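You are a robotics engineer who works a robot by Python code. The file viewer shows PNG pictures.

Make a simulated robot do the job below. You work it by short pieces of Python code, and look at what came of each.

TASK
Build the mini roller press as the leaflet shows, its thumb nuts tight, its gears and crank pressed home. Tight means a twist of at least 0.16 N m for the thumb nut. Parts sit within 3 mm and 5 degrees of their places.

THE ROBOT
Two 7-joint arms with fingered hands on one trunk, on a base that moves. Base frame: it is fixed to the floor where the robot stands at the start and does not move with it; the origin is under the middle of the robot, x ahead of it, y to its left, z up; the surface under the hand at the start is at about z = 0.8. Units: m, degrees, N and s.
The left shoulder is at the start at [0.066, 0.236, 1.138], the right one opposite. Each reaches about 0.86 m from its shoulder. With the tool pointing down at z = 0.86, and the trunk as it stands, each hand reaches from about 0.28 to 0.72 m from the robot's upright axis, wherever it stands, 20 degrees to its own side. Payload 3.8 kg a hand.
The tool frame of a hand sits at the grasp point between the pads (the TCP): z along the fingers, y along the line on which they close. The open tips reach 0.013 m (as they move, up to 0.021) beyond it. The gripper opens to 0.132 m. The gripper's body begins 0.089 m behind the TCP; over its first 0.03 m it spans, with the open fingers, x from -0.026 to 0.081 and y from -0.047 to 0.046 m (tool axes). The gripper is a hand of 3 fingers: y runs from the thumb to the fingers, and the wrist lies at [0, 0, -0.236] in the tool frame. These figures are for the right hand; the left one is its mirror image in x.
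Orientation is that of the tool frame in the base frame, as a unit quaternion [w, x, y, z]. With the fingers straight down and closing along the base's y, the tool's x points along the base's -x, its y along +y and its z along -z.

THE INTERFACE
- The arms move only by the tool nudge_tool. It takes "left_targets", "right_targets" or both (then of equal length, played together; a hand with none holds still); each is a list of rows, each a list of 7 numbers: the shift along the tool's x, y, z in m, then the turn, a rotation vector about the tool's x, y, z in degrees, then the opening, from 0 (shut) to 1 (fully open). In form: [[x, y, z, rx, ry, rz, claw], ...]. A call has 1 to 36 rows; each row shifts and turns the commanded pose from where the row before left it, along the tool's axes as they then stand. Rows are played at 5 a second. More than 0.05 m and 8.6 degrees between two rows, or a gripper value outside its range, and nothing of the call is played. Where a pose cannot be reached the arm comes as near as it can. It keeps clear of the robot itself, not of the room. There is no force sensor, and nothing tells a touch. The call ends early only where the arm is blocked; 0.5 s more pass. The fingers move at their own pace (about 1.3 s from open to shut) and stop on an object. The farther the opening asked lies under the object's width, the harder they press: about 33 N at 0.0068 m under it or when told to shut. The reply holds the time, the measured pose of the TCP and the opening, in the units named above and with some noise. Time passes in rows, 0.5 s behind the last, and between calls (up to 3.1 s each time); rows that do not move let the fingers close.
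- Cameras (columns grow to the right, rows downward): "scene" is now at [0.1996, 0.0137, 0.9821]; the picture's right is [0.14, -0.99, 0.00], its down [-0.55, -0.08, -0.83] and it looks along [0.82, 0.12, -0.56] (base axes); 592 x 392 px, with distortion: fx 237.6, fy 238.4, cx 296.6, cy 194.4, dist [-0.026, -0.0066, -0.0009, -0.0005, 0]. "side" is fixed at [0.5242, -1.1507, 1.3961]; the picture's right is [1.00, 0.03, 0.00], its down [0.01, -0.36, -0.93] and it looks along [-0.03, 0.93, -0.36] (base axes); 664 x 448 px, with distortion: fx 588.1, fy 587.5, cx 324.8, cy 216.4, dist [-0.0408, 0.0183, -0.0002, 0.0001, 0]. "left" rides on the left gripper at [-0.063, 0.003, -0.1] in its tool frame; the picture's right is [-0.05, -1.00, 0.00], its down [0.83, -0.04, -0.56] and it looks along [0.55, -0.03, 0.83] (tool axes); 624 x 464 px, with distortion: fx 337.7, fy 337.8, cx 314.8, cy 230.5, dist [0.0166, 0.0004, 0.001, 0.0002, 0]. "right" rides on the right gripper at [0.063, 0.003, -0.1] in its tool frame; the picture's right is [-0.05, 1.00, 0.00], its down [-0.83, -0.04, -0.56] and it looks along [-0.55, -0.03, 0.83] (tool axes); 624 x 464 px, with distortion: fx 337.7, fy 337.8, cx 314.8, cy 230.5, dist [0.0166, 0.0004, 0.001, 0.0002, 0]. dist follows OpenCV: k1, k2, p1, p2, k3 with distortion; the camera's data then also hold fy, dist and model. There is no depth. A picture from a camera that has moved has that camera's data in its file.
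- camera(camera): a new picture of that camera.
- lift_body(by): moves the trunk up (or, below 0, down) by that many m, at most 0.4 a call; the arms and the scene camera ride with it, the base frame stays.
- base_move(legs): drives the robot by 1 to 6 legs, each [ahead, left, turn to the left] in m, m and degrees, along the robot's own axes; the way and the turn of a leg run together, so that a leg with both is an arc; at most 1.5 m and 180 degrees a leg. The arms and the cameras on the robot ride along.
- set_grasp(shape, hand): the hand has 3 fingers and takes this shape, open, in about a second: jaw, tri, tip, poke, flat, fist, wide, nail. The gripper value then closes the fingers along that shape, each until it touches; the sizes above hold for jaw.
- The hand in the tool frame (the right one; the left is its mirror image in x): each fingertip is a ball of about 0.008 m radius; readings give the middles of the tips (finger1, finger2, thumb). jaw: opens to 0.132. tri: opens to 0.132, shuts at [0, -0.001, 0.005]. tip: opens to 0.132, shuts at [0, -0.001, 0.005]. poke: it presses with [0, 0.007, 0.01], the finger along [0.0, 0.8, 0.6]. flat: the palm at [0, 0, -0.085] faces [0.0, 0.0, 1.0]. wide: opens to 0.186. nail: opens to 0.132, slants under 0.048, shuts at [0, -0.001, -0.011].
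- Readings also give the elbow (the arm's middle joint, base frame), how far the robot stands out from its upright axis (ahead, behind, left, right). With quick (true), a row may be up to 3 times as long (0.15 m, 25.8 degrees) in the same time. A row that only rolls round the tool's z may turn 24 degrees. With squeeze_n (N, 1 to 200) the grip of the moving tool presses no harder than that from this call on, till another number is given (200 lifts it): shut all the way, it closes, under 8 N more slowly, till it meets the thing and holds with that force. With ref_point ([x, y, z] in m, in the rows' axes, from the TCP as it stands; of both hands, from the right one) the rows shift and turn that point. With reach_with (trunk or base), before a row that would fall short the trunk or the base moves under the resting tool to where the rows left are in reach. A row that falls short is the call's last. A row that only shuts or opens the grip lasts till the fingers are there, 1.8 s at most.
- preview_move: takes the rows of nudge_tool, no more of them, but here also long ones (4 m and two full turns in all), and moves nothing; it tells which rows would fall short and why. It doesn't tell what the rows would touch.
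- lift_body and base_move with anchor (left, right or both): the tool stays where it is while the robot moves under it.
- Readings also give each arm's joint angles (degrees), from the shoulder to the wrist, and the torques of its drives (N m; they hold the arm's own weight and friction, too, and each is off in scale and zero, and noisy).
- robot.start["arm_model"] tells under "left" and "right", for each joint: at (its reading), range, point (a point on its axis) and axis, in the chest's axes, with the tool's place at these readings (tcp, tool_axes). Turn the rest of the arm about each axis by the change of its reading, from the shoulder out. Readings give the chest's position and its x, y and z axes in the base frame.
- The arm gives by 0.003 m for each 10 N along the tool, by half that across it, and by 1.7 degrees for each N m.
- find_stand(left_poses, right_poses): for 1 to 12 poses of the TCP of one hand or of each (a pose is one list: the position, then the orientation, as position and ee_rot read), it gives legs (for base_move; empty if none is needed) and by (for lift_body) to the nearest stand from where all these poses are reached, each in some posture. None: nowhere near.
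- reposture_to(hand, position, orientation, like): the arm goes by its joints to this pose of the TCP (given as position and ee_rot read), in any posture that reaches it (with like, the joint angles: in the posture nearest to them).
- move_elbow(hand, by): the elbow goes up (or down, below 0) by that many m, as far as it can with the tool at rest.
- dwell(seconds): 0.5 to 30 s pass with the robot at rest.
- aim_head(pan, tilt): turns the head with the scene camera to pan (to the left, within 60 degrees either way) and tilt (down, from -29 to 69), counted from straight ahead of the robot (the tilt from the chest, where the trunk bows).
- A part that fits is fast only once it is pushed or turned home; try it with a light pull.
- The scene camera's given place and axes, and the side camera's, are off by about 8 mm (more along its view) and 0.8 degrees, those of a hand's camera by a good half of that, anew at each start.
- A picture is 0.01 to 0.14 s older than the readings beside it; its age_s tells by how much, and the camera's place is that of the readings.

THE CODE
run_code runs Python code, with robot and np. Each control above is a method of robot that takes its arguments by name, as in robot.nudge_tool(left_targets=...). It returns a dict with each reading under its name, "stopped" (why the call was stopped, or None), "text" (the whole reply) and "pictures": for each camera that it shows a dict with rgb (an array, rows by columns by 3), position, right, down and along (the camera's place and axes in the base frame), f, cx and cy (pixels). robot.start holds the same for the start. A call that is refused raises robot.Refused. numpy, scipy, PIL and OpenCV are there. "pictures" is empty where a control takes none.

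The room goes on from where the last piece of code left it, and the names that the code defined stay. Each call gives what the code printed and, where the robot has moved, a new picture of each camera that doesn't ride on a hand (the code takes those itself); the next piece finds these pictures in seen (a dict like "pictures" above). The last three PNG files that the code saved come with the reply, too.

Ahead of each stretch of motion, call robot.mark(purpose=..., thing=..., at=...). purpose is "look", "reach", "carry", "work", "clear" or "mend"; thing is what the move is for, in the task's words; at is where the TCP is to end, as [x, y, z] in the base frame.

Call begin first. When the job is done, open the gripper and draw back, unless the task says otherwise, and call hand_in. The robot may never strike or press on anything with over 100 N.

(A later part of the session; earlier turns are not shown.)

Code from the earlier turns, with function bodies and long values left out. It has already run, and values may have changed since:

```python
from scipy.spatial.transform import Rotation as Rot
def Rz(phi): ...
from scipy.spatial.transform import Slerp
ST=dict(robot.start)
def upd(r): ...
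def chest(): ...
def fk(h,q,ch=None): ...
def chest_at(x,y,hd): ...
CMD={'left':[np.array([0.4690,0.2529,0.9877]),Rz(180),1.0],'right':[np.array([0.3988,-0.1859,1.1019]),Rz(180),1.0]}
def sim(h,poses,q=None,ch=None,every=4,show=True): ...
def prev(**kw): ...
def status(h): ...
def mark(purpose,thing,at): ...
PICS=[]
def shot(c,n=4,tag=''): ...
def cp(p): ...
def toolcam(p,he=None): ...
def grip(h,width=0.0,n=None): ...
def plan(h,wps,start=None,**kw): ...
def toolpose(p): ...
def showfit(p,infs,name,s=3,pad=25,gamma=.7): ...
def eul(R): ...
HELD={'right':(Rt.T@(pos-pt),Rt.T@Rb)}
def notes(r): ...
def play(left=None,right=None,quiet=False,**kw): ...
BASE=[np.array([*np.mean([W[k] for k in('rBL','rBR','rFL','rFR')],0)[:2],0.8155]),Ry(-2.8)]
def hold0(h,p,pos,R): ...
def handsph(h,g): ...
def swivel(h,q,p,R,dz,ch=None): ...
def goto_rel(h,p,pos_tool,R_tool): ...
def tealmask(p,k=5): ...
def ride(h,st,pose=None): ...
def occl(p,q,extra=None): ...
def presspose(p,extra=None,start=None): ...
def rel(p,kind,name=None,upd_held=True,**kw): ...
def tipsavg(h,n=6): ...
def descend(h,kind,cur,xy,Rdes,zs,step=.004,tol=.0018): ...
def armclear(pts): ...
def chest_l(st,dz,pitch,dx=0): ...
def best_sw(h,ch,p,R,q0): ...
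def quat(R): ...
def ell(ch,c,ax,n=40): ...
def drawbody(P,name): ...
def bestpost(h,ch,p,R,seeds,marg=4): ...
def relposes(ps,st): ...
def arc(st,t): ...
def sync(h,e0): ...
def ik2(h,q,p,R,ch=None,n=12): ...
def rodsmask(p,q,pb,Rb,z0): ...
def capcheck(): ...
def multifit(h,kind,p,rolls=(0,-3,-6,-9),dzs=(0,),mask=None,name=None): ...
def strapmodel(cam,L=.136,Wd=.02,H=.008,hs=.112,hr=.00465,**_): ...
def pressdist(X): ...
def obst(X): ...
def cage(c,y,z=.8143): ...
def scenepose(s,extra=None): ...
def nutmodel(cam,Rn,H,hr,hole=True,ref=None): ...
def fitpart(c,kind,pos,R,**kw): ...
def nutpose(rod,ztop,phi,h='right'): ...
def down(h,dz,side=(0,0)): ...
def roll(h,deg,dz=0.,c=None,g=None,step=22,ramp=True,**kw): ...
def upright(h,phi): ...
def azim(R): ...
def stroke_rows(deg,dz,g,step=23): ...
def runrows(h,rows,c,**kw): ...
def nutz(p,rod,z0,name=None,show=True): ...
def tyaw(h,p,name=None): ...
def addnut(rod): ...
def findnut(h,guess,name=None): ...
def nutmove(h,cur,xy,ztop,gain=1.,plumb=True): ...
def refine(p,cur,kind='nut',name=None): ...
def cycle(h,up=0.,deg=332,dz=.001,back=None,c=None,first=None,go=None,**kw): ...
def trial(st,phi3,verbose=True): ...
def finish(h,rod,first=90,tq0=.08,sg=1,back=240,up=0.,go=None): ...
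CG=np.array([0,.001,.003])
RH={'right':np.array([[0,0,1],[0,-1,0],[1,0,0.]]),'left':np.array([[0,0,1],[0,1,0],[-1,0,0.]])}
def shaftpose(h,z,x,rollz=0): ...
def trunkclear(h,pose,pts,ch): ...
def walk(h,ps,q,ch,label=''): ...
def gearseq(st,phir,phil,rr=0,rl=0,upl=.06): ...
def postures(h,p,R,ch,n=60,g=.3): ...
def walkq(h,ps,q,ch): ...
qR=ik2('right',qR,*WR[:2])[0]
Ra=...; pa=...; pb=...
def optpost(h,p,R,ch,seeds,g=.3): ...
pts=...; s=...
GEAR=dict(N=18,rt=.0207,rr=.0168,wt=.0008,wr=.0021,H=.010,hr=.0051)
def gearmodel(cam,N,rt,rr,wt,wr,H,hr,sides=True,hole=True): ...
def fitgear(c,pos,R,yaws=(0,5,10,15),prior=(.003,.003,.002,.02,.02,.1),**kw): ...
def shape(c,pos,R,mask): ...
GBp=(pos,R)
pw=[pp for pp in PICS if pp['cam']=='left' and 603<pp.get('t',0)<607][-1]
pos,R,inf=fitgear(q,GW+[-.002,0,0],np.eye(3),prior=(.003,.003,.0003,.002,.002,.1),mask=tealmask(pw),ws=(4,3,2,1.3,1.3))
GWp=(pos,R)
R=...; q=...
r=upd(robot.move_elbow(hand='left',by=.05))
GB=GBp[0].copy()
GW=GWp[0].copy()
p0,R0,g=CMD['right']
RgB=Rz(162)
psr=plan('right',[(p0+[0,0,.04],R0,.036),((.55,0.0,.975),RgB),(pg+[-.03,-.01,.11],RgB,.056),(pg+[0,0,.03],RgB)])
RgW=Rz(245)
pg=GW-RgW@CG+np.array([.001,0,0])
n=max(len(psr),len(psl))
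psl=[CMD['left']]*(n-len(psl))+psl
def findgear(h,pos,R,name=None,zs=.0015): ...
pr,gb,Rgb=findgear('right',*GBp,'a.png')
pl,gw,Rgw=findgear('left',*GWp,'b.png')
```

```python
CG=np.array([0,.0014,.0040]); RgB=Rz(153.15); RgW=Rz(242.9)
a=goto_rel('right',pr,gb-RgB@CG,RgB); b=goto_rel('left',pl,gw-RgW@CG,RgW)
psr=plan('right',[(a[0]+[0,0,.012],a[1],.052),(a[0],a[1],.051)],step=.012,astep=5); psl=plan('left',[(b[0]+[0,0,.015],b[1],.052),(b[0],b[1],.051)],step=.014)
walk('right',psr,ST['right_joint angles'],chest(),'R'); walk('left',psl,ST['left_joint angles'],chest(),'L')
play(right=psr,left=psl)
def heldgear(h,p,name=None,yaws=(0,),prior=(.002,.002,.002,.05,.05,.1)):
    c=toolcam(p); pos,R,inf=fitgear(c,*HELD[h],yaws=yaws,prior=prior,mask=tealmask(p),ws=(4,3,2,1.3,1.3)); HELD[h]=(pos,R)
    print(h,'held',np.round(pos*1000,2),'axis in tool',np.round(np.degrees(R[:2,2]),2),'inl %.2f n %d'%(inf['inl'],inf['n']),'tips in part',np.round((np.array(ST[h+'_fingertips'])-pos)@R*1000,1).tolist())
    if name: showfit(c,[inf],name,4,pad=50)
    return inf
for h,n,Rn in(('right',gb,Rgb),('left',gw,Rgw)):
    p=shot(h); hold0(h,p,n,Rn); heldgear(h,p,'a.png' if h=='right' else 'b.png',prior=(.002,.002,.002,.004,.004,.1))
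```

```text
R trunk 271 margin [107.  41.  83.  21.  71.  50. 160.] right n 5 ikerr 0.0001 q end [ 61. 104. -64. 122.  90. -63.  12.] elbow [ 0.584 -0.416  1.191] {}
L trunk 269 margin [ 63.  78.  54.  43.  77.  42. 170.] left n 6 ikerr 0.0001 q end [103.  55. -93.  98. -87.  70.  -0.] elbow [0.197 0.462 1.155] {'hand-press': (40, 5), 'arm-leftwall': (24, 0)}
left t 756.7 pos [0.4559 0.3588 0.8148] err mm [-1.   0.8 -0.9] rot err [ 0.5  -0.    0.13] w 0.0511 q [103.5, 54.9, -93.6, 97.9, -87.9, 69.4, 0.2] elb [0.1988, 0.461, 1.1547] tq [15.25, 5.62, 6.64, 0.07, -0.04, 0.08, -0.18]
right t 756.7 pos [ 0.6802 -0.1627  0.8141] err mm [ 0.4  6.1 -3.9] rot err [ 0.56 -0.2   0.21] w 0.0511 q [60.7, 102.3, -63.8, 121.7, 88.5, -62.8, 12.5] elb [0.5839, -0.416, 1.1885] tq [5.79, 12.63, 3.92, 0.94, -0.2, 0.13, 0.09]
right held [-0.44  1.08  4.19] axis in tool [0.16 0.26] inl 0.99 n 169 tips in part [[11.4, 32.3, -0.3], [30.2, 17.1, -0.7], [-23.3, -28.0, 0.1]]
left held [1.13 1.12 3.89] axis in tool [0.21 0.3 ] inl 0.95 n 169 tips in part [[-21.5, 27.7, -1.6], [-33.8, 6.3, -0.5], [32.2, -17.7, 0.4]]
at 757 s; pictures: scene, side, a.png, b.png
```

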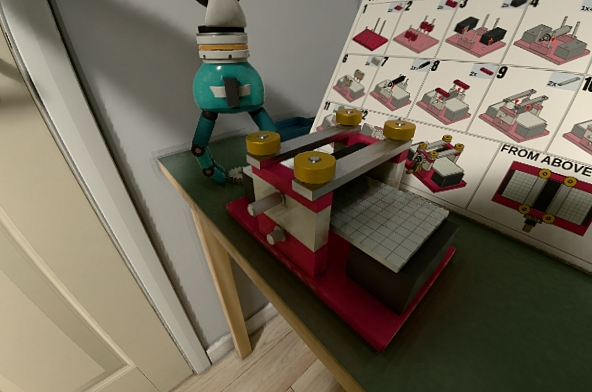

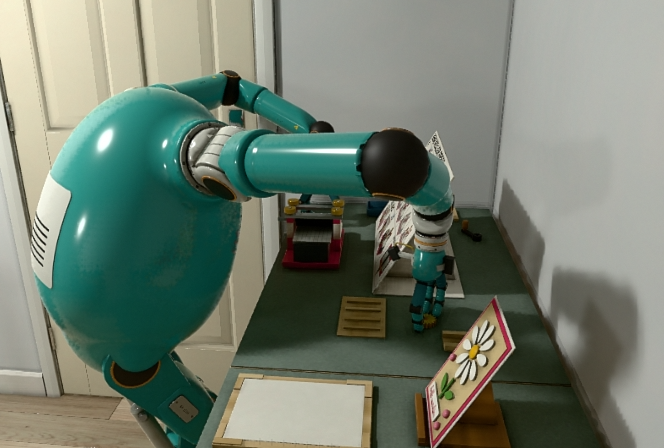

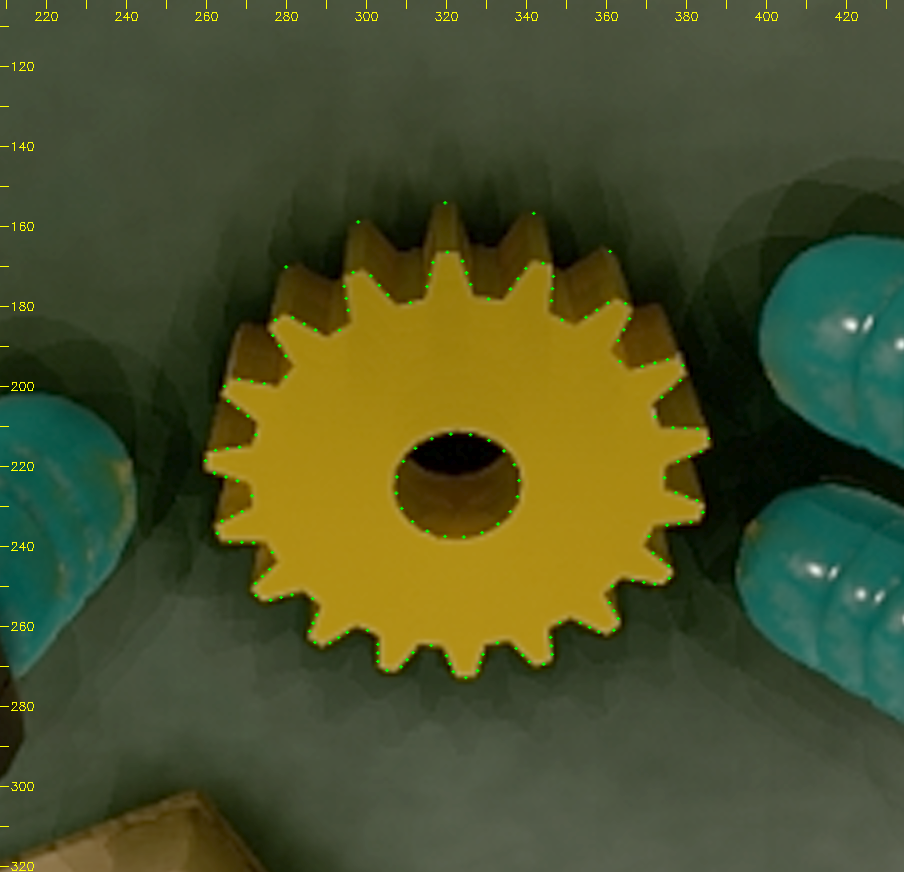

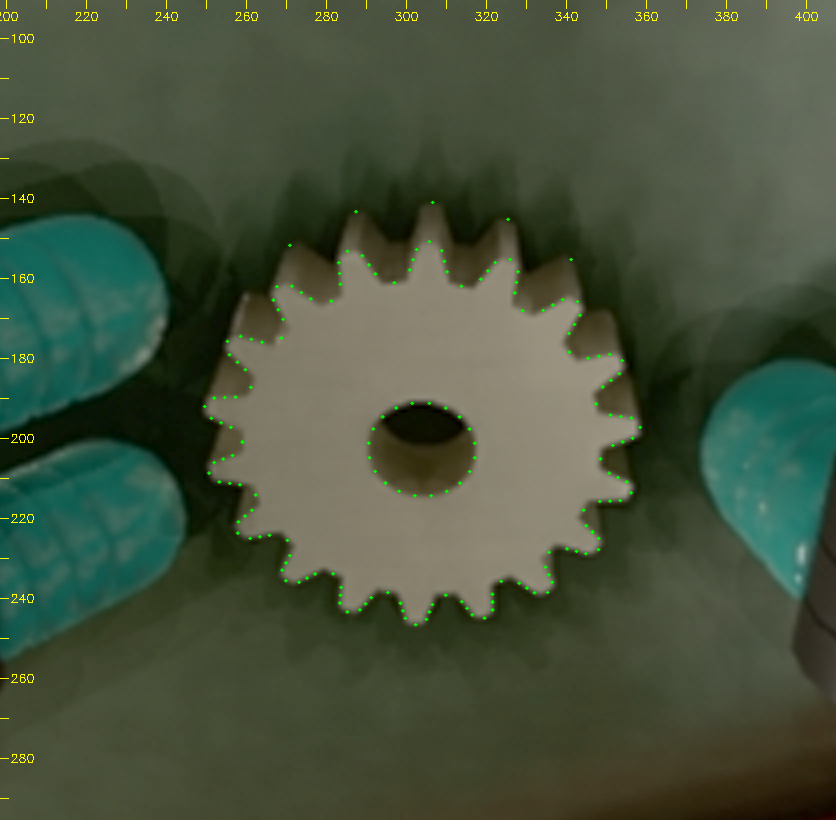

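```python
play(right=[(CMD['right'][0]-[0,0,.0011],*CMD['right'][1:])],left=[(CMD['left'][0]-[0,0,.0009]+CMD['left'][1][:,0]*.0006,*CMD['left'][1:])])
for h in('right','left'): heldgear(h,shot(h),prior=(.002,.002,.002,.004,.004,.1))
play(right=[(*CMD['right'][:2],0.)],left=[(*CMD['left'][:2],0.)],squeeze_n=12); print(ST['right_fingertips'],ST['left_fingertips'])
for h in('right','left'): heldgear(h,shot(h),'a.png' if h=='right' else 'b.png')
```

```text
left t 757.2 pos [0.456 0.359 0.814] err mm [-0.6  1.6 -0.8] rot err [ 0.5  -0.    0.13] w 0.0514 q [103.4, 54.9, -93.7, 97.9, -88.0, 69.3, 0.2] elb [0.1963, 0.4611, 1.1541] tq [14.53, 5.34, 6.64, -0.16, -0.15, -0.02, -0.2]
right t 757.2 pos [ 0.6802 -0.1626  0.8139] err mm [ 0.4  6.2 -3. ] rot err [ 0.54 -0.31  0.21] w 0.0516 q [60.7, 102.2, -63.8, 121.7, 88.4, -62.7, 12.5] elb [0.5839, -0.416, 1.1885] tq [5.17, 11.38, 2.98, 0.07, -0.18, 0.01, 0.06]
right held [-0.44  1.07  3.99] axis in tool [0.15 0.26] inl 0.99 n 169 tips in part [[11.5, 32.3, -0.5], [30.2, 17.1, -0.9], [-23.3, -28.0, -0.1]]
left held [1.06 0.93 3.27] axis in tool [0.21 0.29] inl 0.95 n 169 tips in part [[-21.7, 27.8, -2.2], [-34.0, 6.4, -1.1], [32.0, -17.7, -0.2]]
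left t 758.1 pos [0.4561 0.3586 0.8143] err mm [-0.5  1.2 -0.5] rot err [ 0.46 -0.16  0.13] w 0.0327 q [103.4, 54.9, -93.6, 97.9, -87.9, 69.3, 0.2] elb [0.1963, 0.4611, 1.1541] tq [14.75, 6.29, 6.37, 0.28, -0.05, 0.31, -0.2]
right t 758.1 pos [ 0.6797 -0.1638  0.8139] err mm [-0.1  5.  -3. ] rot err [ 0.23 -0.12  0.21] w 0.038 q [60.8, 102.2, -63.7, 121.6, 88.5, -63.2, 12.5] elb [0.5846, -0.411, 1.1857] tq [6.12, 10.2, 3.2, 0.04, -0.17, 0.37, 0.11]
[[0.0114, 0.0255, 0.0053], [-0.0115, 0.0276, 0.005], [0.0003, -0.0291, 0.0048]] [[-0.012, 0.0225, 0.0049], [0.0122, 0.0239, 0.0056], [-0.0002, -0.0257, 0.0038]]
right held [-0.19  2.    3.99] axis in tool [ 0.01 -0.1 ] inl 0.99 n 152 tips in part [[6.3, 25.4, -1.4], [25.2, 12.2, -1.1], [-20.5, -23.4, -0.8]]
left held [0.77 0.84 3.84] axis in tool [0.14 0.15] inl 0.92 n 126 tips in part [[-12.1, 22.0, -1.0], [-25.7, 1.9, -1.7], [23.3, -12.7, -0.0]]
at 758 s; pictures: scene, side, a.png, b.png
```

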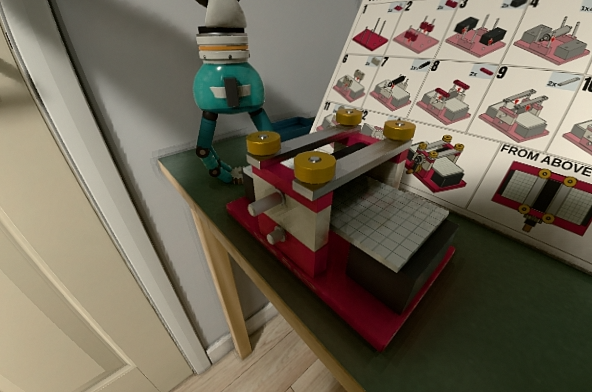

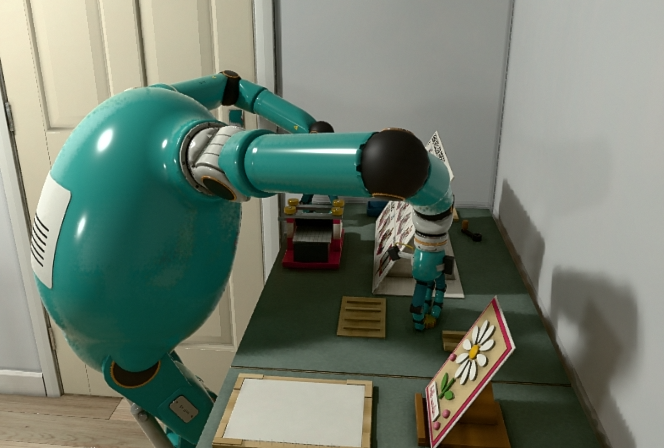

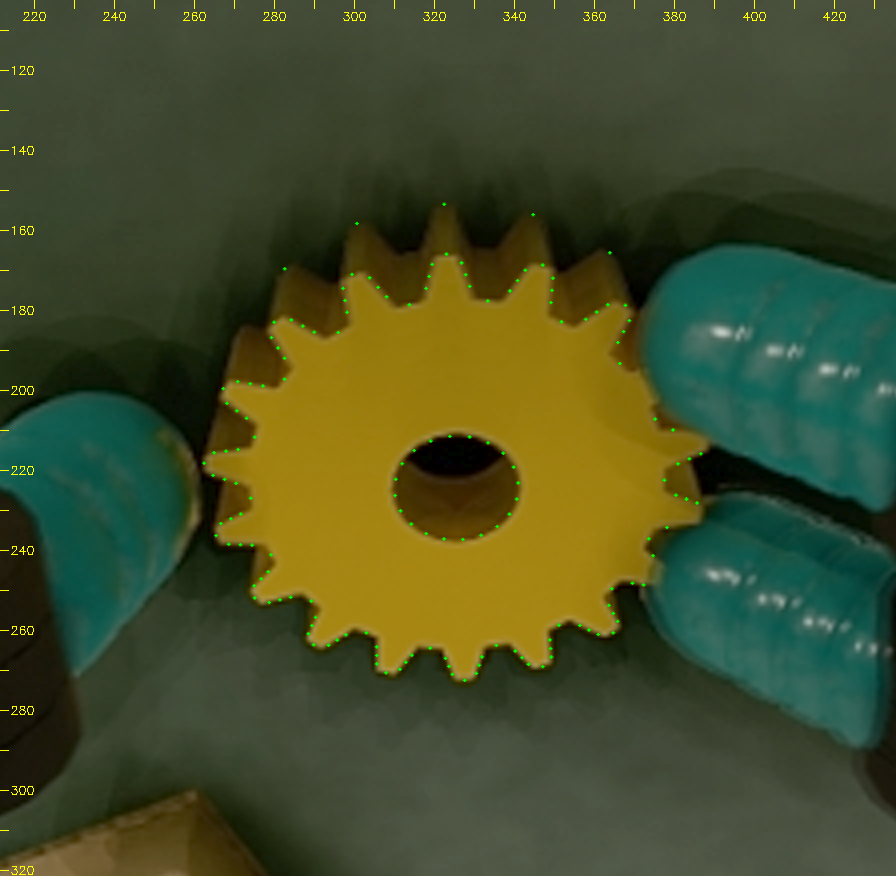

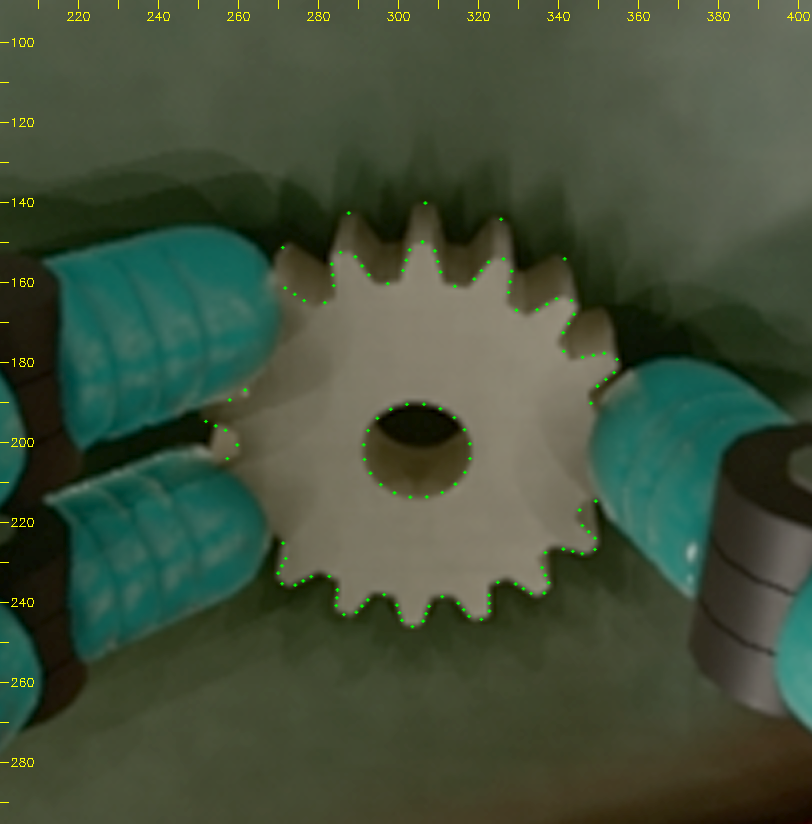

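```python
pR,RR,_=CMD['right']
play(right=[(pR+[0,0,z],RR,0.) for z in(.0003,.0006,.0006,.0006)]); print(ST['right_fingertips'],ST['left_fingertips'],ST['left_width'])
for h in('right','left'): heldgear(h,shot(h),'a.png' if h=='right' else 'b.png')
```

```text
right t 759.3 pos [ 0.681  -0.1635  0.8134] err mm [ 1.2  5.3 -4.1] rot err [ 0.45 -0.18  0.32] w 0.0296 q [60.7, 102.2, -63.7, 121.7, 88.5, -62.9, 12.5] elb [0.5846, -0.411, 1.1857] tq [5.45, 13.11, 3.45, 0.8, -0.16, -0.05, 0.06]
[[0.0121, 0.0224, 0.0047], [-0.0122, 0.0201, 0.0054], [-0.0002, -0.0216, 0.0042]] [[-0.0121, 0.0206, 0.0053], [0.0119, 0.0231, 0.0048], [0.0001, -0.0218, 0.0045]] 0.0269
right held [-0.5   0.91  3.63] axis in tool [0.17 0.73] inl 0.98 n 118 tips in part [[4.4, 24.5, -0.8], [21.4, 7.0, -1.6], [-14.9, -16.9, -0.9]]
left held [1.15 1.29 3.63] axis in tool [0.29 0.79] inl 0.92 n 115 tips in part [[-10.1, 21.1, -1.5], [-24.3, 1.6, -0.8], [20.5, -10.6, -1.2]]
at 759 s; pictures: scene, side, a.png, b.png
```

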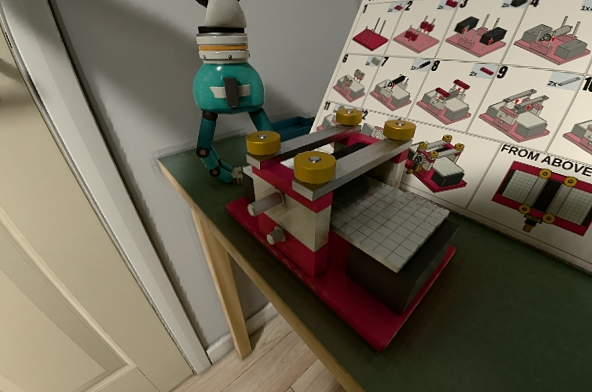

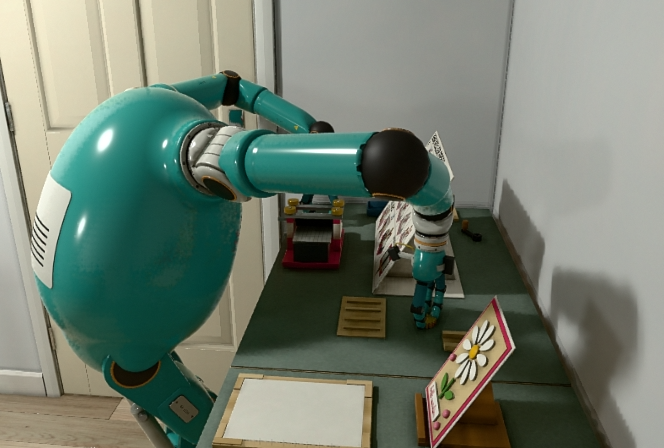

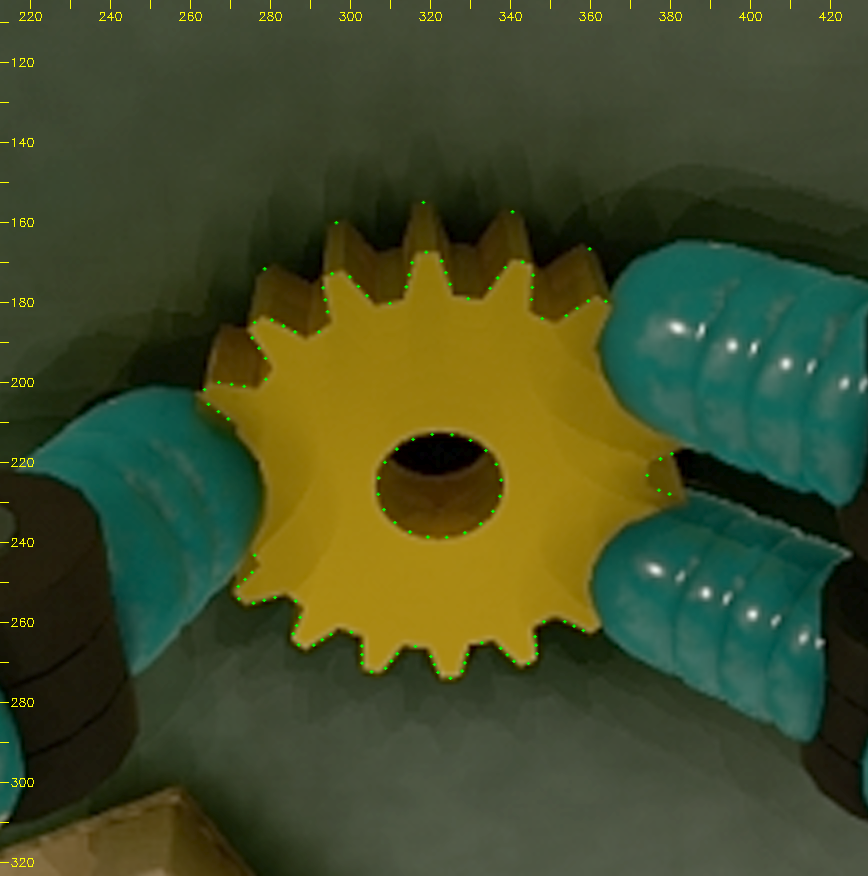

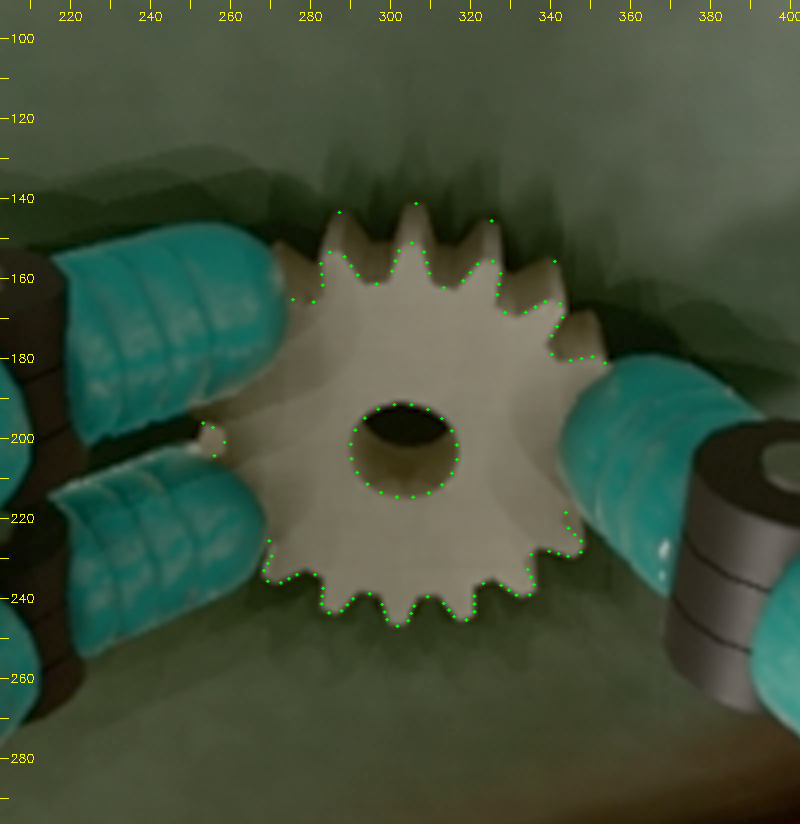

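```python
mark('carry','gears',shaftpose('right',.0264,-.08)[0])
play(**{h:[(CMD[h][0]+[0,0,z],CMD[h][1],0.) for z in(.0005,.0015,.003,.006,.012,.022)] for h in('left','right')})
for h in('right','left'): heldgear(h,shot(h),'a.png' if h=='right' else 'b.png',prior=(.003,.003,.003,.1,.1,.1))
```

```text
left t 760.9 pos [0.4568 0.3589 0.8376] err mm [0.2 1.5 0.8] rot err [ 0.56 -0.1   0.13] w 0.0269 q [105.2, 56.1, -92.4, 99.0, -86.3, 71.4, 0.1] elb [0.1943, 0.4609, 1.167] tq [15.26, 5.75, 6.92, -0.04, 0.0, 0.16, -0.27]
right t 760.9 pos [ 0.6797 -0.1642  0.835 ] err mm [-0.1  4.6 -4.5] rot err [ 0.37 -0.04  0.21] w 0.0287 q [62.0, 104.4, -62.1, 122.6, 91.4, -64.9, 11.5] elb [0.5837, -0.4166, 1.199] tq [7.31, 12.7, 4.71, 0.36, -0.15, 0.01, 0.02]
right held [-0.59  1.05  3.96] axis in tool [-0.2  1.2] inl 0.97 n 119 tips in part [[4.2, 24.5, -0.3], [21.2, 6.9, -1.0], [-15.0, -17.0, -0.7]]
left held [1.08 1.3  3.61] axis in tool [0.63 1.34] inl 0.95 n 113 tips in part [[-10.2, 21.1, -1.4], [-24.3, 1.5, -0.6], [20.5, -10.7, -1.4]]
at 761 s; pictures: scene, side, a.png, b.png
```

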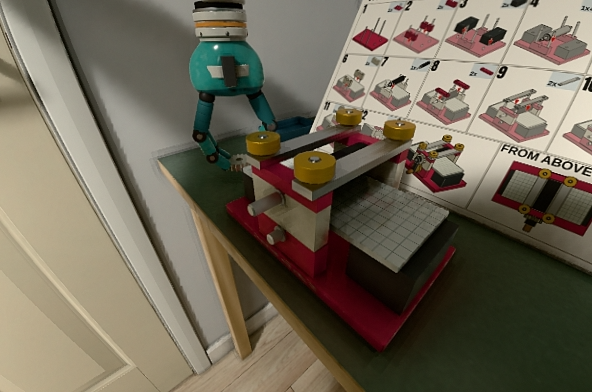

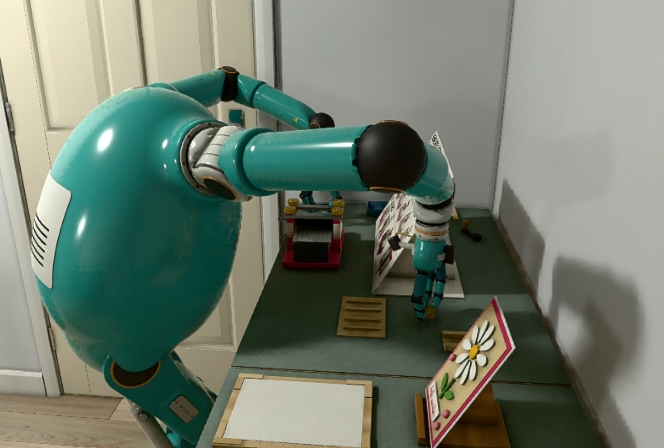

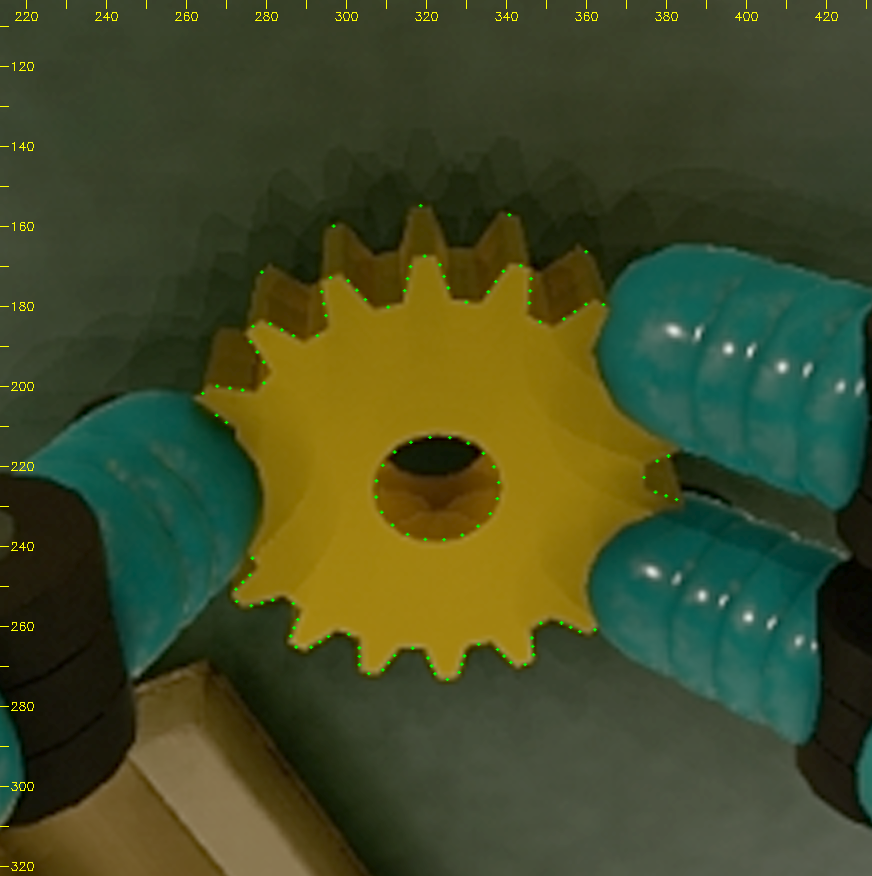

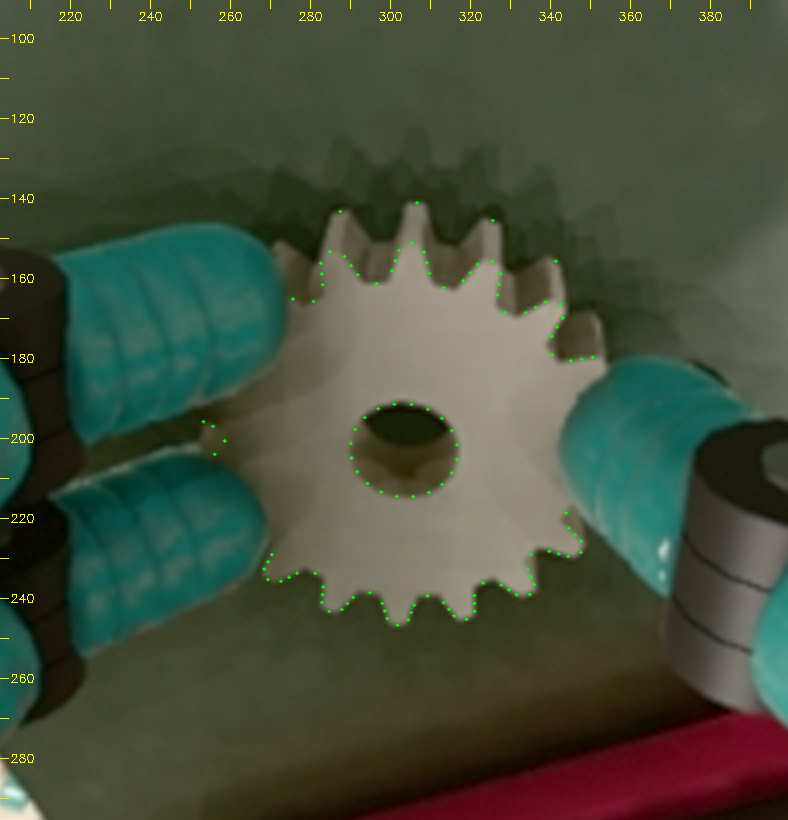

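```python
RH['left']=RH['right'].copy(); stC=(-.25,.10,15); x0,y0,h0=ST['robot x, y, heading']
def unride(st,pose):
    """where a pose must be now so that it is at 'pose' after the drive to st"""
    return relposes([pose],st)[0]
def jpath(h,q0,q1,ch,g=.2,n=16,label=''):
    best={}; P=[]; tc=1
    for i,t in enumerate(np.linspace(0,1,n)):
        q=np.array(q0)*(1-t)+np.array(q1)*t; p,R,pts,_=fk(h,q,ch); P.append(p); S=handsph(h,g); tc=min(tc,trunkclear(h,(p,R,g),pts,ch))
        A=np.vstack([np.c_[p+S[:,:3]@R.T,S[:,3]],[[*(p+R[:,2]*.009),.023]]]); arm=np.vstack([np.linspace([*pts[5],.042],[*pts[3],.052],10),[[*pts[3],.066]],np.linspace([*pts[3],.055],[*pts[1],.06],8)])
        for nm,B in(('hand',A),('arm',arm)):
            for k,d in obst(B[:,:3]).items():
                v=(d-B[:,3]).min()
                if (nm,k) not in best or v<best[(nm,k)][0]: best[(nm,k)]=(v,i)
    print(label,'trunk %.0f'%(tc*1000),{f'{a}-{b}':(round(v*1000),i) for (a,b),(v,i) in best.items() if v<.06}); print('   tcp',np.round(P[::3],2).tolist())
ch=chest(); chC=chest_at(*stC)
pL,RL,_=CMD['left']; upL=(pL+[0.01,-.01,.12],RL,0.); qL=sim('left',plan('left',[upL[:2]]),show=False)[-1][0]
WC=(np.array([.22,.33,1.0]),BASE[1]@RH['left'],0.); WB=unride(stC,WC); print('carry pose now',WB[0])
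s,qW,pts=optpost('left',WB[0],WB[1],ch,[(47,20,-47,110,-50,-45,-10)])[0]; print(qL.round(),qW.round(),s,pts[3])
jpath('left',qL,qW,ch,label='left repost')
for t in(.25,.5,.75,1): a=arc(stC,t); print(np.round(a,2),end=' '); walk('left',[ride('left',a,WB)],qW,chest_at(*a))
pa,Ra=shaftpose('left',.0646,-.135); pb,_=shaftpose('left',.0646,-.08); walk('left',plan('left',[(pa,Ra),(pb,Ra)],start=WC),qW,chC,'left press')
pR,RR,_=CMD['right']; upR=(pR+[-.03,-.01,.09],RR,0.); qR=sim('right',plan('right',[upR[:2]]),show=False)[-1][0]
for t in(.1,.25,.5,.75,1): a=arc(stC,t); print(ride('right',a,upR)[0],end=' '); walk('right',[ride('right',a,upR)],qR,chest_at(*a))
pa,Ra=shaftpose('right',.0264,-.125); s,qP,pts=optpost('right',pa,Ra,chC,[(47,13,-51,88,119,80,-5)])[0]; print(qR.round(),qP.round(),s); jpath('right',qR,qP,chC,label='right repost')
```

```text
carry pose now [0.4897 0.3316 1.    ]
Traceback (most recent call last):
  File "code318", line 18, in <module>
    s,qW,pts=optpost('left',WB[0],WB[1],ch,[(47,20,-47,110,-50,-45,-10)])[0]; print(qL.round(),qW.round(),s,pts[3])
             ~~~~~~~~~~~~~~~~~~~~~~~~~~~~~~~~~~~~~~~~~~~~~~~~~~~~~~~~~~~~^^^
IndexError: list index out of range
at 761 s; pictures: none, as the robot has not moved
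```

```python
print(qL.round())
for nm,(p_,R_),c_ in(('carry',WB[:2],ch),('press',shaftpose('left',.0646,-.10),chC)):
    res=postures('left',p_,R_,c_,n=150); res=[r for r in res if r[2]>0 and r[1]>3]; res.sort(key=lambda r:(np.sign(r[0][5]),r[4][2])); print(nm)
    for r in res[::max(1,len(res)//12)]: print(r[0].round(),'margin %.0f trunk %.0f wall %.0f'%(r[1],r[2]*1000,r[3]*1000),r[4].round(2))
```

```text
[116.  58. -87.  98. -75.  83.  -2.]
carry
[ 19.  -0. -10. 138.   4. -47. -94.] margin 6 trunk 32 wall 197 [0.06 0.16 0.8 ]
[ 27.  28. -23. 139. -15. -51. -53.] margin 5 trunk 101 wall 185 [0.02 0.31 0.84]
[ 33.  40. -32. 139. -22. -56. -35.] margin 5 trunk 104 wall 124 [0.02 0.37 0.88]
press
[ 32.  -9. -24.  93. -48. -24. -49.] margin 14 trunk 12 wall 176 [-0.16  0.29  0.82]
[ 35.  -3. -30.  93. -51. -29. -38.] margin 20 trunk 41 wall 176 [-0.15  0.32  0.82]
[ 36.  -2. -31.  93. -51. -30. -36.] margin 21 trunk 46 wall 176 [-0.15  0.33  0.82]
[ 37.  -0. -32.  93. -52. -31. -34.] margin 23 trunk 52 wall 174 [-0.14  0.33  0.82]
[ 40.   5. -38.  94. -52. -37. -27.] margin 28 trunk 77 wall 145 [-0.13  0.36  0.83]
[ 42.   7. -40.  94. -52. -39. -24.] margin 30 trunk 86 wall 135 [-0.12  0.37  0.83]
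[ 42.   8. -41.  94. -52. -40. -23.] margin 31 trunk 90 wall 130 [-0.12  0.38  0.83]
[ 47.  12. -47.  94. -51. -45. -17.] margin 35 trunk 112 wall 106 [-0.1   0.4   0.85]
[ 48.  14. -49.  94. -50. -47. -15.] margin 37 trunk 118 wall 99 [-0.09  0.41  0.85]
[ 49.  14. -50.  94. -50. -47. -14.] margin 37 trunk 121 wall 96 [-0.09  0.41  0.85]
[ 50.  15. -51.  94. -49. -49. -12.] margin 38 trunk 127 wall 89 [-0.09  0.42  0.86]
[ 62.  23. -67.  95. -44. -61.   1.] margin 46 trunk 150 wall 51 [-0.04  0.45  0.91]
[ 65.  24. -71.  95. -43. -63.   4.] margin 47 trunk 153 wall 47 [-0.03  0.45  0.92]
[ 69.  25. -75.  95. -41. -66.   8.] margin 48 trunk 156 wall 42 [-0.02  0.46  0.93]
[ 72.  26. -79.  95. -39. -68.  11.] margin 47 trunk 158 wall 40 [-0.01  0.46  0.95]
[ 76.  27. -83.  95. -37. -71.  14.] margin 44 trunk 160 wall 34 [0.01 0.46 0.97]
[ 88.  26. -99.  95. -28. -79.  27.] margin 36 trunk 163 wall 2 [0.04 0.45 1.02]
[ 32.  -9. -24.  93. 132.  23. 131.] margin 14 trunk 11 wall 176 [-0.16  0.29  0.82]
at 761 s; pictures: none, as the robot has not moved
```

```python
WC=(np.array([.305,.335,.99]),BASE[1]@RH['left'],0.); WB=unride(stC,WC); print('carry pose now',WB[0])
s,qW,pts=optpost('left',WB[0],WB[1],ch,[(45,35,-40,120,-20,-50,-30)])[0]; print(qL.round(),qW.round(),s,pts[3])
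jpath('left',qL,qW,ch,label='left repost')
for t in(.25,.5,.75,1): a=arc(stC,t); print(np.round(a,2),end=' '); walk('left',[ride('left',a,WB)],qW,chest_at(*a))
pa,Ra=shaftpose('left',.0646,-.135); pb,_=shaftpose('left',.0646,-.08); walk('left',plan('left',[(pa,Ra),(pb,Ra)],start=WC),qW,chC,'left press')
pR,RR,_=CMD['right']; upR=(pR+[-.03,-.01,.09],RR,0.); qR=sim('right',plan('right',[upR[:2]]),show=False)[-1][0]
for t in(.1,.25,.5,.75,1): a=arc(stC,t); print(ride('right',a,upR)[0],end=' '); walk('right',[ride('right',a,upR)],qR,chest_at(*a))
pa,Ra=shaftpose('right',.0264,-.125); s,qP,pts=optpost('right',pa,Ra,chC,[(47,13,-51,88,119,80,-5)])[0]; print(qR.round(),qP.round(),s); jpath('right',qR,qP,chC,label='right repost')
```

```text
carry pose now [0.5666 0.3682 0.99  ]
[116.  58. -87.  98. -75.  83.  -2.] [ 31.   3.  -8. 122.   2. -42. -88.] (np.float64(0.8917985747882625), np.float64(22.294964369706562), np.float64(0.06625190678370027), np.float64(0.18598796217963778)) [0.1149 0.2136 0.8131]
left repost trunk 66 {'hand-rods': (-1, 2), 'hand-press': (-7, 2), 'arm-leftwall': (35, 0), 'arm-lever': (7, 6), 'arm-rods': (55, 12), 'arm-press': (46, 13)}
   tcp [[0.47, 0.35, 0.96], [0.51, 0.12, 0.96], [0.53, 0.0, 1.08], [0.57, 0.07, 1.19], [0.61, 0.24, 1.16], [0.57, 0.37, 0.99]]
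[ 0.04 -0.03 31.58]  trunk 66 margin [ 97.  26. 139.  22. 162.  73.  84.] left n 1 ikerr 0.0000 q end [ 31.   3.  -8. 122.   2. -42. -88.] elbow [0.038 0.24  0.813] {}
[-0.06  0.   26.05]  trunk 66 margin [ 97.  26. 139.  22. 162.  73.  84.] left n 1 ikerr 0.0000 q end [ 31.   3.  -8. 122.   2. -42. -88.] elbow [-0.036  0.274  0.813] {}
[-0.16  0.05 20.52]  trunk 66 margin [ 97.  26. 139.  22. 162.  73.  84.] left n 1 ikerr 0.0000 q end [ 31.   3.  -8. 122.   2. -42. -88.] elbow [-0.106  0.314  0.813] {}
[-0.25  0.1  15.  ]  trunk 66 margin [ 97.  26. 139.  22. 162.  73.  84.] left n 1 ikerr 0.0000 q end [ 31.   3.  -8. 122.   2. -42. -88.] elbow [-0.172  0.362  0.813] {}
left press trunk -56 margin [ 88.   0. 130.  23. 140.  75.  83.] left n 9 ikerr 0.0002 q end [ 32. -23.  -9.  88. -24. -13. -88.] elbow [-0.162  0.22   0.842] {'hand-rods': (15, 8), 'hand-press': (-5, 7)}
[ 0.6033 -0.1894  0.9295]  trunk 239 margin [102.  30.  91.  14.  59.  43. 163.] right n 1 ikerr 0.0001 q end [ 68. 117. -56. 130. 105. -72.   9.] elbow [ 0.479 -0.446  1.252] {}
[ 0.5329 -0.202   0.9295]  trunk 239 margin [102.  30.  91.  14.  59.  43. 163.] right n 1 ikerr 0.0001 q end [ 68. 117. -56. 130. 105. -72.   9.] elbow [ 0.393 -0.451  1.252] {}
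[ 0.4143 -0.2139  0.9295]  trunk 239 margin [102.  30.  91.  14.  59.  43. 163.] right n 1 ikerr 0.0001 q end [ 68. 117. -56. 130. 105. -72.   9.] elbow [ 0.252 -0.448  1.252] {}
[ 0.295  -0.2143  0.9295]  trunk 239 margin [102.  30.  91.  14.  59.  43. 163.] right n 1 ikerr 0.0001 q end [ 68. 117. -56. 130. 105. -72.   9.] elbow [ 0.111 -0.432  1.252] {}
[ 0.1763 -0.2032  0.9295]  trunk 239 margin [102.  30.  91.  14.  59.  43. 163.] right n 1 ikerr 0.0001 q end [ 68. 117. -56. 130. 105. -72.   9.] elbow [-0.028 -0.402  1.252] {}
[ 68. 117. -56. 130. 105. -72.   9.] [ 43.  11. -50.  91. 115.  80.  -7.] (np.float64(1.3536630672578946), np.float64(33.841576681447364), np.float64(0.10036373507690358), np.float64(0.30677408467501655))
right repost trunk 100 {'hand-table': (30, 15), 'hand-rods': (-6, 12), 'hand-press': (-18, 14)}
   tcp [[0.18, -0.2, 0.93], [0.25, -0.01, 0.89], [0.29, 0.13, 0.92], [0.34, 0.2, 0.95], [0.37, 0.2, 0.92], [0.32, 0.18, 0.84]]
at 761 s; pictures: none, as the robot has not moved
```

```python
stC=(-.22,.05,13); chC=chest_at(*stC)
pL,RL,_=CMD['left']
liftL=plan('left',[(pL+[0.0,0,.09],RL),((.50,.29,.985),RL)],step=.03); qL=walk('left',liftL,ST['left_joint angles'],ch,'lift')
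for t in(.25,.5,.75,1): a=arc(stC,t); print(ride('left',a,liftL[-1])[0],end=' '); walk('left',[ride('left',a,liftL[-1])],qL,chest_at(*a))
W=ride('left',stC,liftL[-1]); pa,Ra=shaftpose('left',.0646,-.135)
res=postures('left',pa,Ra,chC,n=120); res=[r for r in res if r[2]>0 and r[1]>3 and r[0][5]<0]; res.sort(key=lambda r:r[4][2])
for r in res[::max(1,len(res)//10)]: print(r[0].round(),'margin %.0f trunk %.0f wall %.0f'%(r[1],r[2]*1000,r[3]*1000),r[4].round(2))
def resample(P,step=.04,astep=8.):
    d=[max(np.linalg.norm(b[0]-a[0])/step,np.degrees(Rot.from_matrix(a[1].T@b[1]).magnitude())/astep) for a,b in zip(P[:-1],P[1:])]; S=np.r_[0,np.cumsum(d)]+np.arange(len(P))*1e-9
    n=int(np.ceil(S[-1])); w=np.r_[.5,np.ones(n-1),.6,.25]; ss=np.minimum(np.cumsum(w)/w.sum()*S[-1],S[-1]); sl=Slerp(S,Rot.from_matrix(np.array([a[1] for a in P])))
    return [(np.array([np.interp(s,S,[a[0][k] for a in P]) for k in range(3)]),sl(s).as_matrix(),P[0][2]) for s in ss]
def jointrows(h,q0,q1,ch,A,B,pull=0.):
    P=[]; F=[fk(h,np.array(q0)*(1-t)+np.array(q1)*t,ch)[:2] for t in np.linspace(0,1,60)]
    for t,(p,R) in zip(np.linspace(0,1,60),F):
        p=p+(1-t)*(A[0]-F[0][0])+t*(B[0]-F[-1][0]); R=Rot.from_rotvec((1-t)*Rot.from_matrix(A[1]@F[0][1].T).as_rotvec()+t*Rot.from_matrix(B[1]@F[-1][1].T).as_rotvec()).as_matrix()@R
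        P.append((p*(1-pull)+pull*((1-t)*A[0]+t*B[0]),R,A[2]))
    return resample(P)
for r in res[len(res)//3::max(1,len(res)//6)]:
    ps=jointrows('left',qL,r[0],chC,W,(pa,Ra)); print(r[0].round(),np.round([a[0] for a in ps[::4]],2).tolist()); walk('left',ps,qL,chC,'   ')
```

```text
lift trunk 262 margin [ 50.  73.  55.  44.  79.  30. 168.] left n 9 ikerr 0.0001 q end [120.  50. -85.  94. -73.  85.   4.] elbow [0.233 0.424 1.238] {'arm-leftwall': (26, 0)}
[0.4406 0.263  0.985 ]  trunk 262 margin [ 50.  73.  62.  50.  91.  30. 168.] left n 1 ikerr 0.0001 q end [120.  50. -85.  94. -73.  85.   4.] elbow [0.189 0.424 1.238] {}
[0.3787 0.2424 0.985 ]  trunk 262 margin [ 50.  73.  62.  50.  91.  30. 168.] left n 1 ikerr 0.0001 q end [120.  50. -85.  94. -73.  85.   4.] elbow [0.146 0.429 1.238] {}
[0.315  0.2285 0.985 ]  trunk 262 margin [ 50.  73.  62.  50.  91.  30. 168.] left n 1 ikerr 0.0001 q end [120.  50. -85.  94. -73.  85.   4.] elbow [0.103 0.438 1.238] {}
[0.2501 0.2213 0.985 ]  trunk 262 margin [ 50.  73.  62.  50.  91.  30. 168.] left n 1 ikerr 0.0001 q end [120.  50. -85.  94. -73.  85.   4.] elbow [0.061 0.452 1.238] {'arm-leftwall': (43, 0)}
[ 18.  -4. -22. 111. -31. -23. -67.] margin 19 trunk 10 wall 224 [-0.2   0.26  0.8 ]
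[ 25.   9. -31. 111. -45. -32. -40.] margin 32 trunk 73 wall 180 [-0.18  0.33  0.81]
[ 29.  15. -37. 111. -48. -38. -30.] margin 33 trunk 95 wall 144 [-0.16  0.36  0.81]
[ 34.  22. -43. 112. -49. -45. -22.] margin 32 trunk 110 wall 110 [-0.14  0.4   0.83]
[ 36.  24. -46. 112. -49. -48. -18.] margin 32 trunk 115 wall 96 [-0.12  0.41  0.84]
[ 40.  28. -51. 112. -49. -52. -13.] margin 32 trunk 121 wall 78 [-0.11  0.43  0.85]
[ 45.  31. -57. 112. -49. -57.  -8.] margin 32 trunk 126 wall 61 [-0.09  0.44  0.87]
[ 66.  40. -81. 113. -43. -75.  10.] margin 31 trunk 131 wall 27 [-0.01  0.47  0.95]
[ 80.  40. -98. 113. -37. -85.  22.] margin 30 trunk 131 wall -8 [0.04 0.46 1.01]
[ 34.  22. -43. 112. -49. -45. -22.] [[0.25, 0.21, 0.97], [0.22, 0.07, 0.92], [0.21, -0.02, 0.94], [0.24, -0.05, 0.98], [0.29, 0.0, 0.99], [0.32, 0.1, 0.94], [0.31, 0.18, 0.88]]
    trunk 122 margin [ 52.  52.  63.  32.  92.  33. 160.] left n 25 ikerr 0.0002 q end [ 41.  29. -52. 112. -49. -53. -12.] elbow [-0.104  0.431  0.854] {'hand-press': (26, 23), 'arm-leftwall': (42, 3), 'arm-lever': (-7, 9)}
[ 36.  24. -46. 112. -49. -48. -18.] [[0.25, 0.21, 0.97], [0.23, 0.08, 0.92], [0.22, -0.02, 0.94], [0.24, -0.04, 0.97], [0.29, 0.01, 0.98], [0.32, 0.1, 0.94], [0.31, 0.18, 0.88]]
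    trunk 125 margin [ 52.  54.  63.  32.  92.  33. 163.] left n 25 ikerr 0.0002 q end [ 44.  31. -56. 112. -49. -56.  -9.] elbow [-0.091  0.441  0.865] {'hand-press': (26, 22), 'arm-leftwall': (41, 4), 'arm-lever': (-10, 9)}
[ 40.  28. -51. 112. -49. -52. -13.] [[0.25, 0.21, 0.97], [0.23, 0.08, 0.92], [0.23, -0.01, 0.94], [0.25, -0.03, 0.97], [0.3, 0.02, 0.98], [0.32, 0.11, 0.94], [0.31, 0.18, 0.88]]
    trunk 128 margin [ 52.  57.  63.  32.  92.  33. 167.] left n 25 ikerr 0.0001 q end [ 48.  34. -61. 112. -48. -61.  -5.] elbow [-0.073  0.454  0.883] {'hand-press': (25, 22), 'arm-leftwall': (38, 6), 'arm-lever': (-12, 9)}
[ 45.  31. -57. 112. -49. -57.  -8.] [[0.25, 0.21, 0.97], [0.24, 0.08, 0.92], [0.24, -0.0, 0.94], [0.27, -0.02, 0.97], [0.31, 0.04, 0.97], [0.32, 0.13, 0.92]]
    trunk 130 margin [ 52.  59.  63.  32.  92.  33. 162.] left n 24 ikerr 0.0002 q end [ 54.  36. -67. 112. -47. -65.   0.] elbow [-0.051  0.464  0.904] {'hand-press': (24, 21), 'arm-leftwall': (32, 16), 'arm-lever': (-14, 9)}
[ 66.  40. -81. 113. -43. -75.  10.] [[0.25, 0.21, 0.97], [0.25, 0.09, 0.93], [0.26, 0.01, 0.94], [0.3, 0.01, 0.95], [0.33, 0.06, 0.94], [0.32, 0.16, 0.89]]
    trunk 131 margin [ 52.  63.  51.  31.  84.  33. 140.] left n 23 ikerr 0.0002 q end [ 72.  40. -89. 113. -40. -79.  16.] elbow [0.014 0.471 0.977] {'hand-rods': (45, 19), 'hand-press': (21, 20), 'arm-leftwall': (25, 10), 'arm-lever': (-16, 17)}
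[ 80.  40. -98. 113. -37. -85.  22.] [[0.25, 0.21, 0.97], [0.26, 0.09, 0.93], [0.27, 0.02, 0.93], [0.3, 0.01, 0.95], [0.33, 0.06, 0.93], [0.32, 0.16, 0.89]]
    trunk -86 margin [52.  0. 63. 34.  1. 33. 93.] left n 23 ikerr 0.0032 q end [  13.  -23.   -9.  110. -162.   19.   48.] elbow [-0.214  0.16   0.83 ] {'hand-rods': (43, 19), 'hand-press': (19, 20), 'arm-leftwall': (27, 10), 'arm-lever': (-16, 11)}
at 761 s; pictures: none, as the robot has not moved
```

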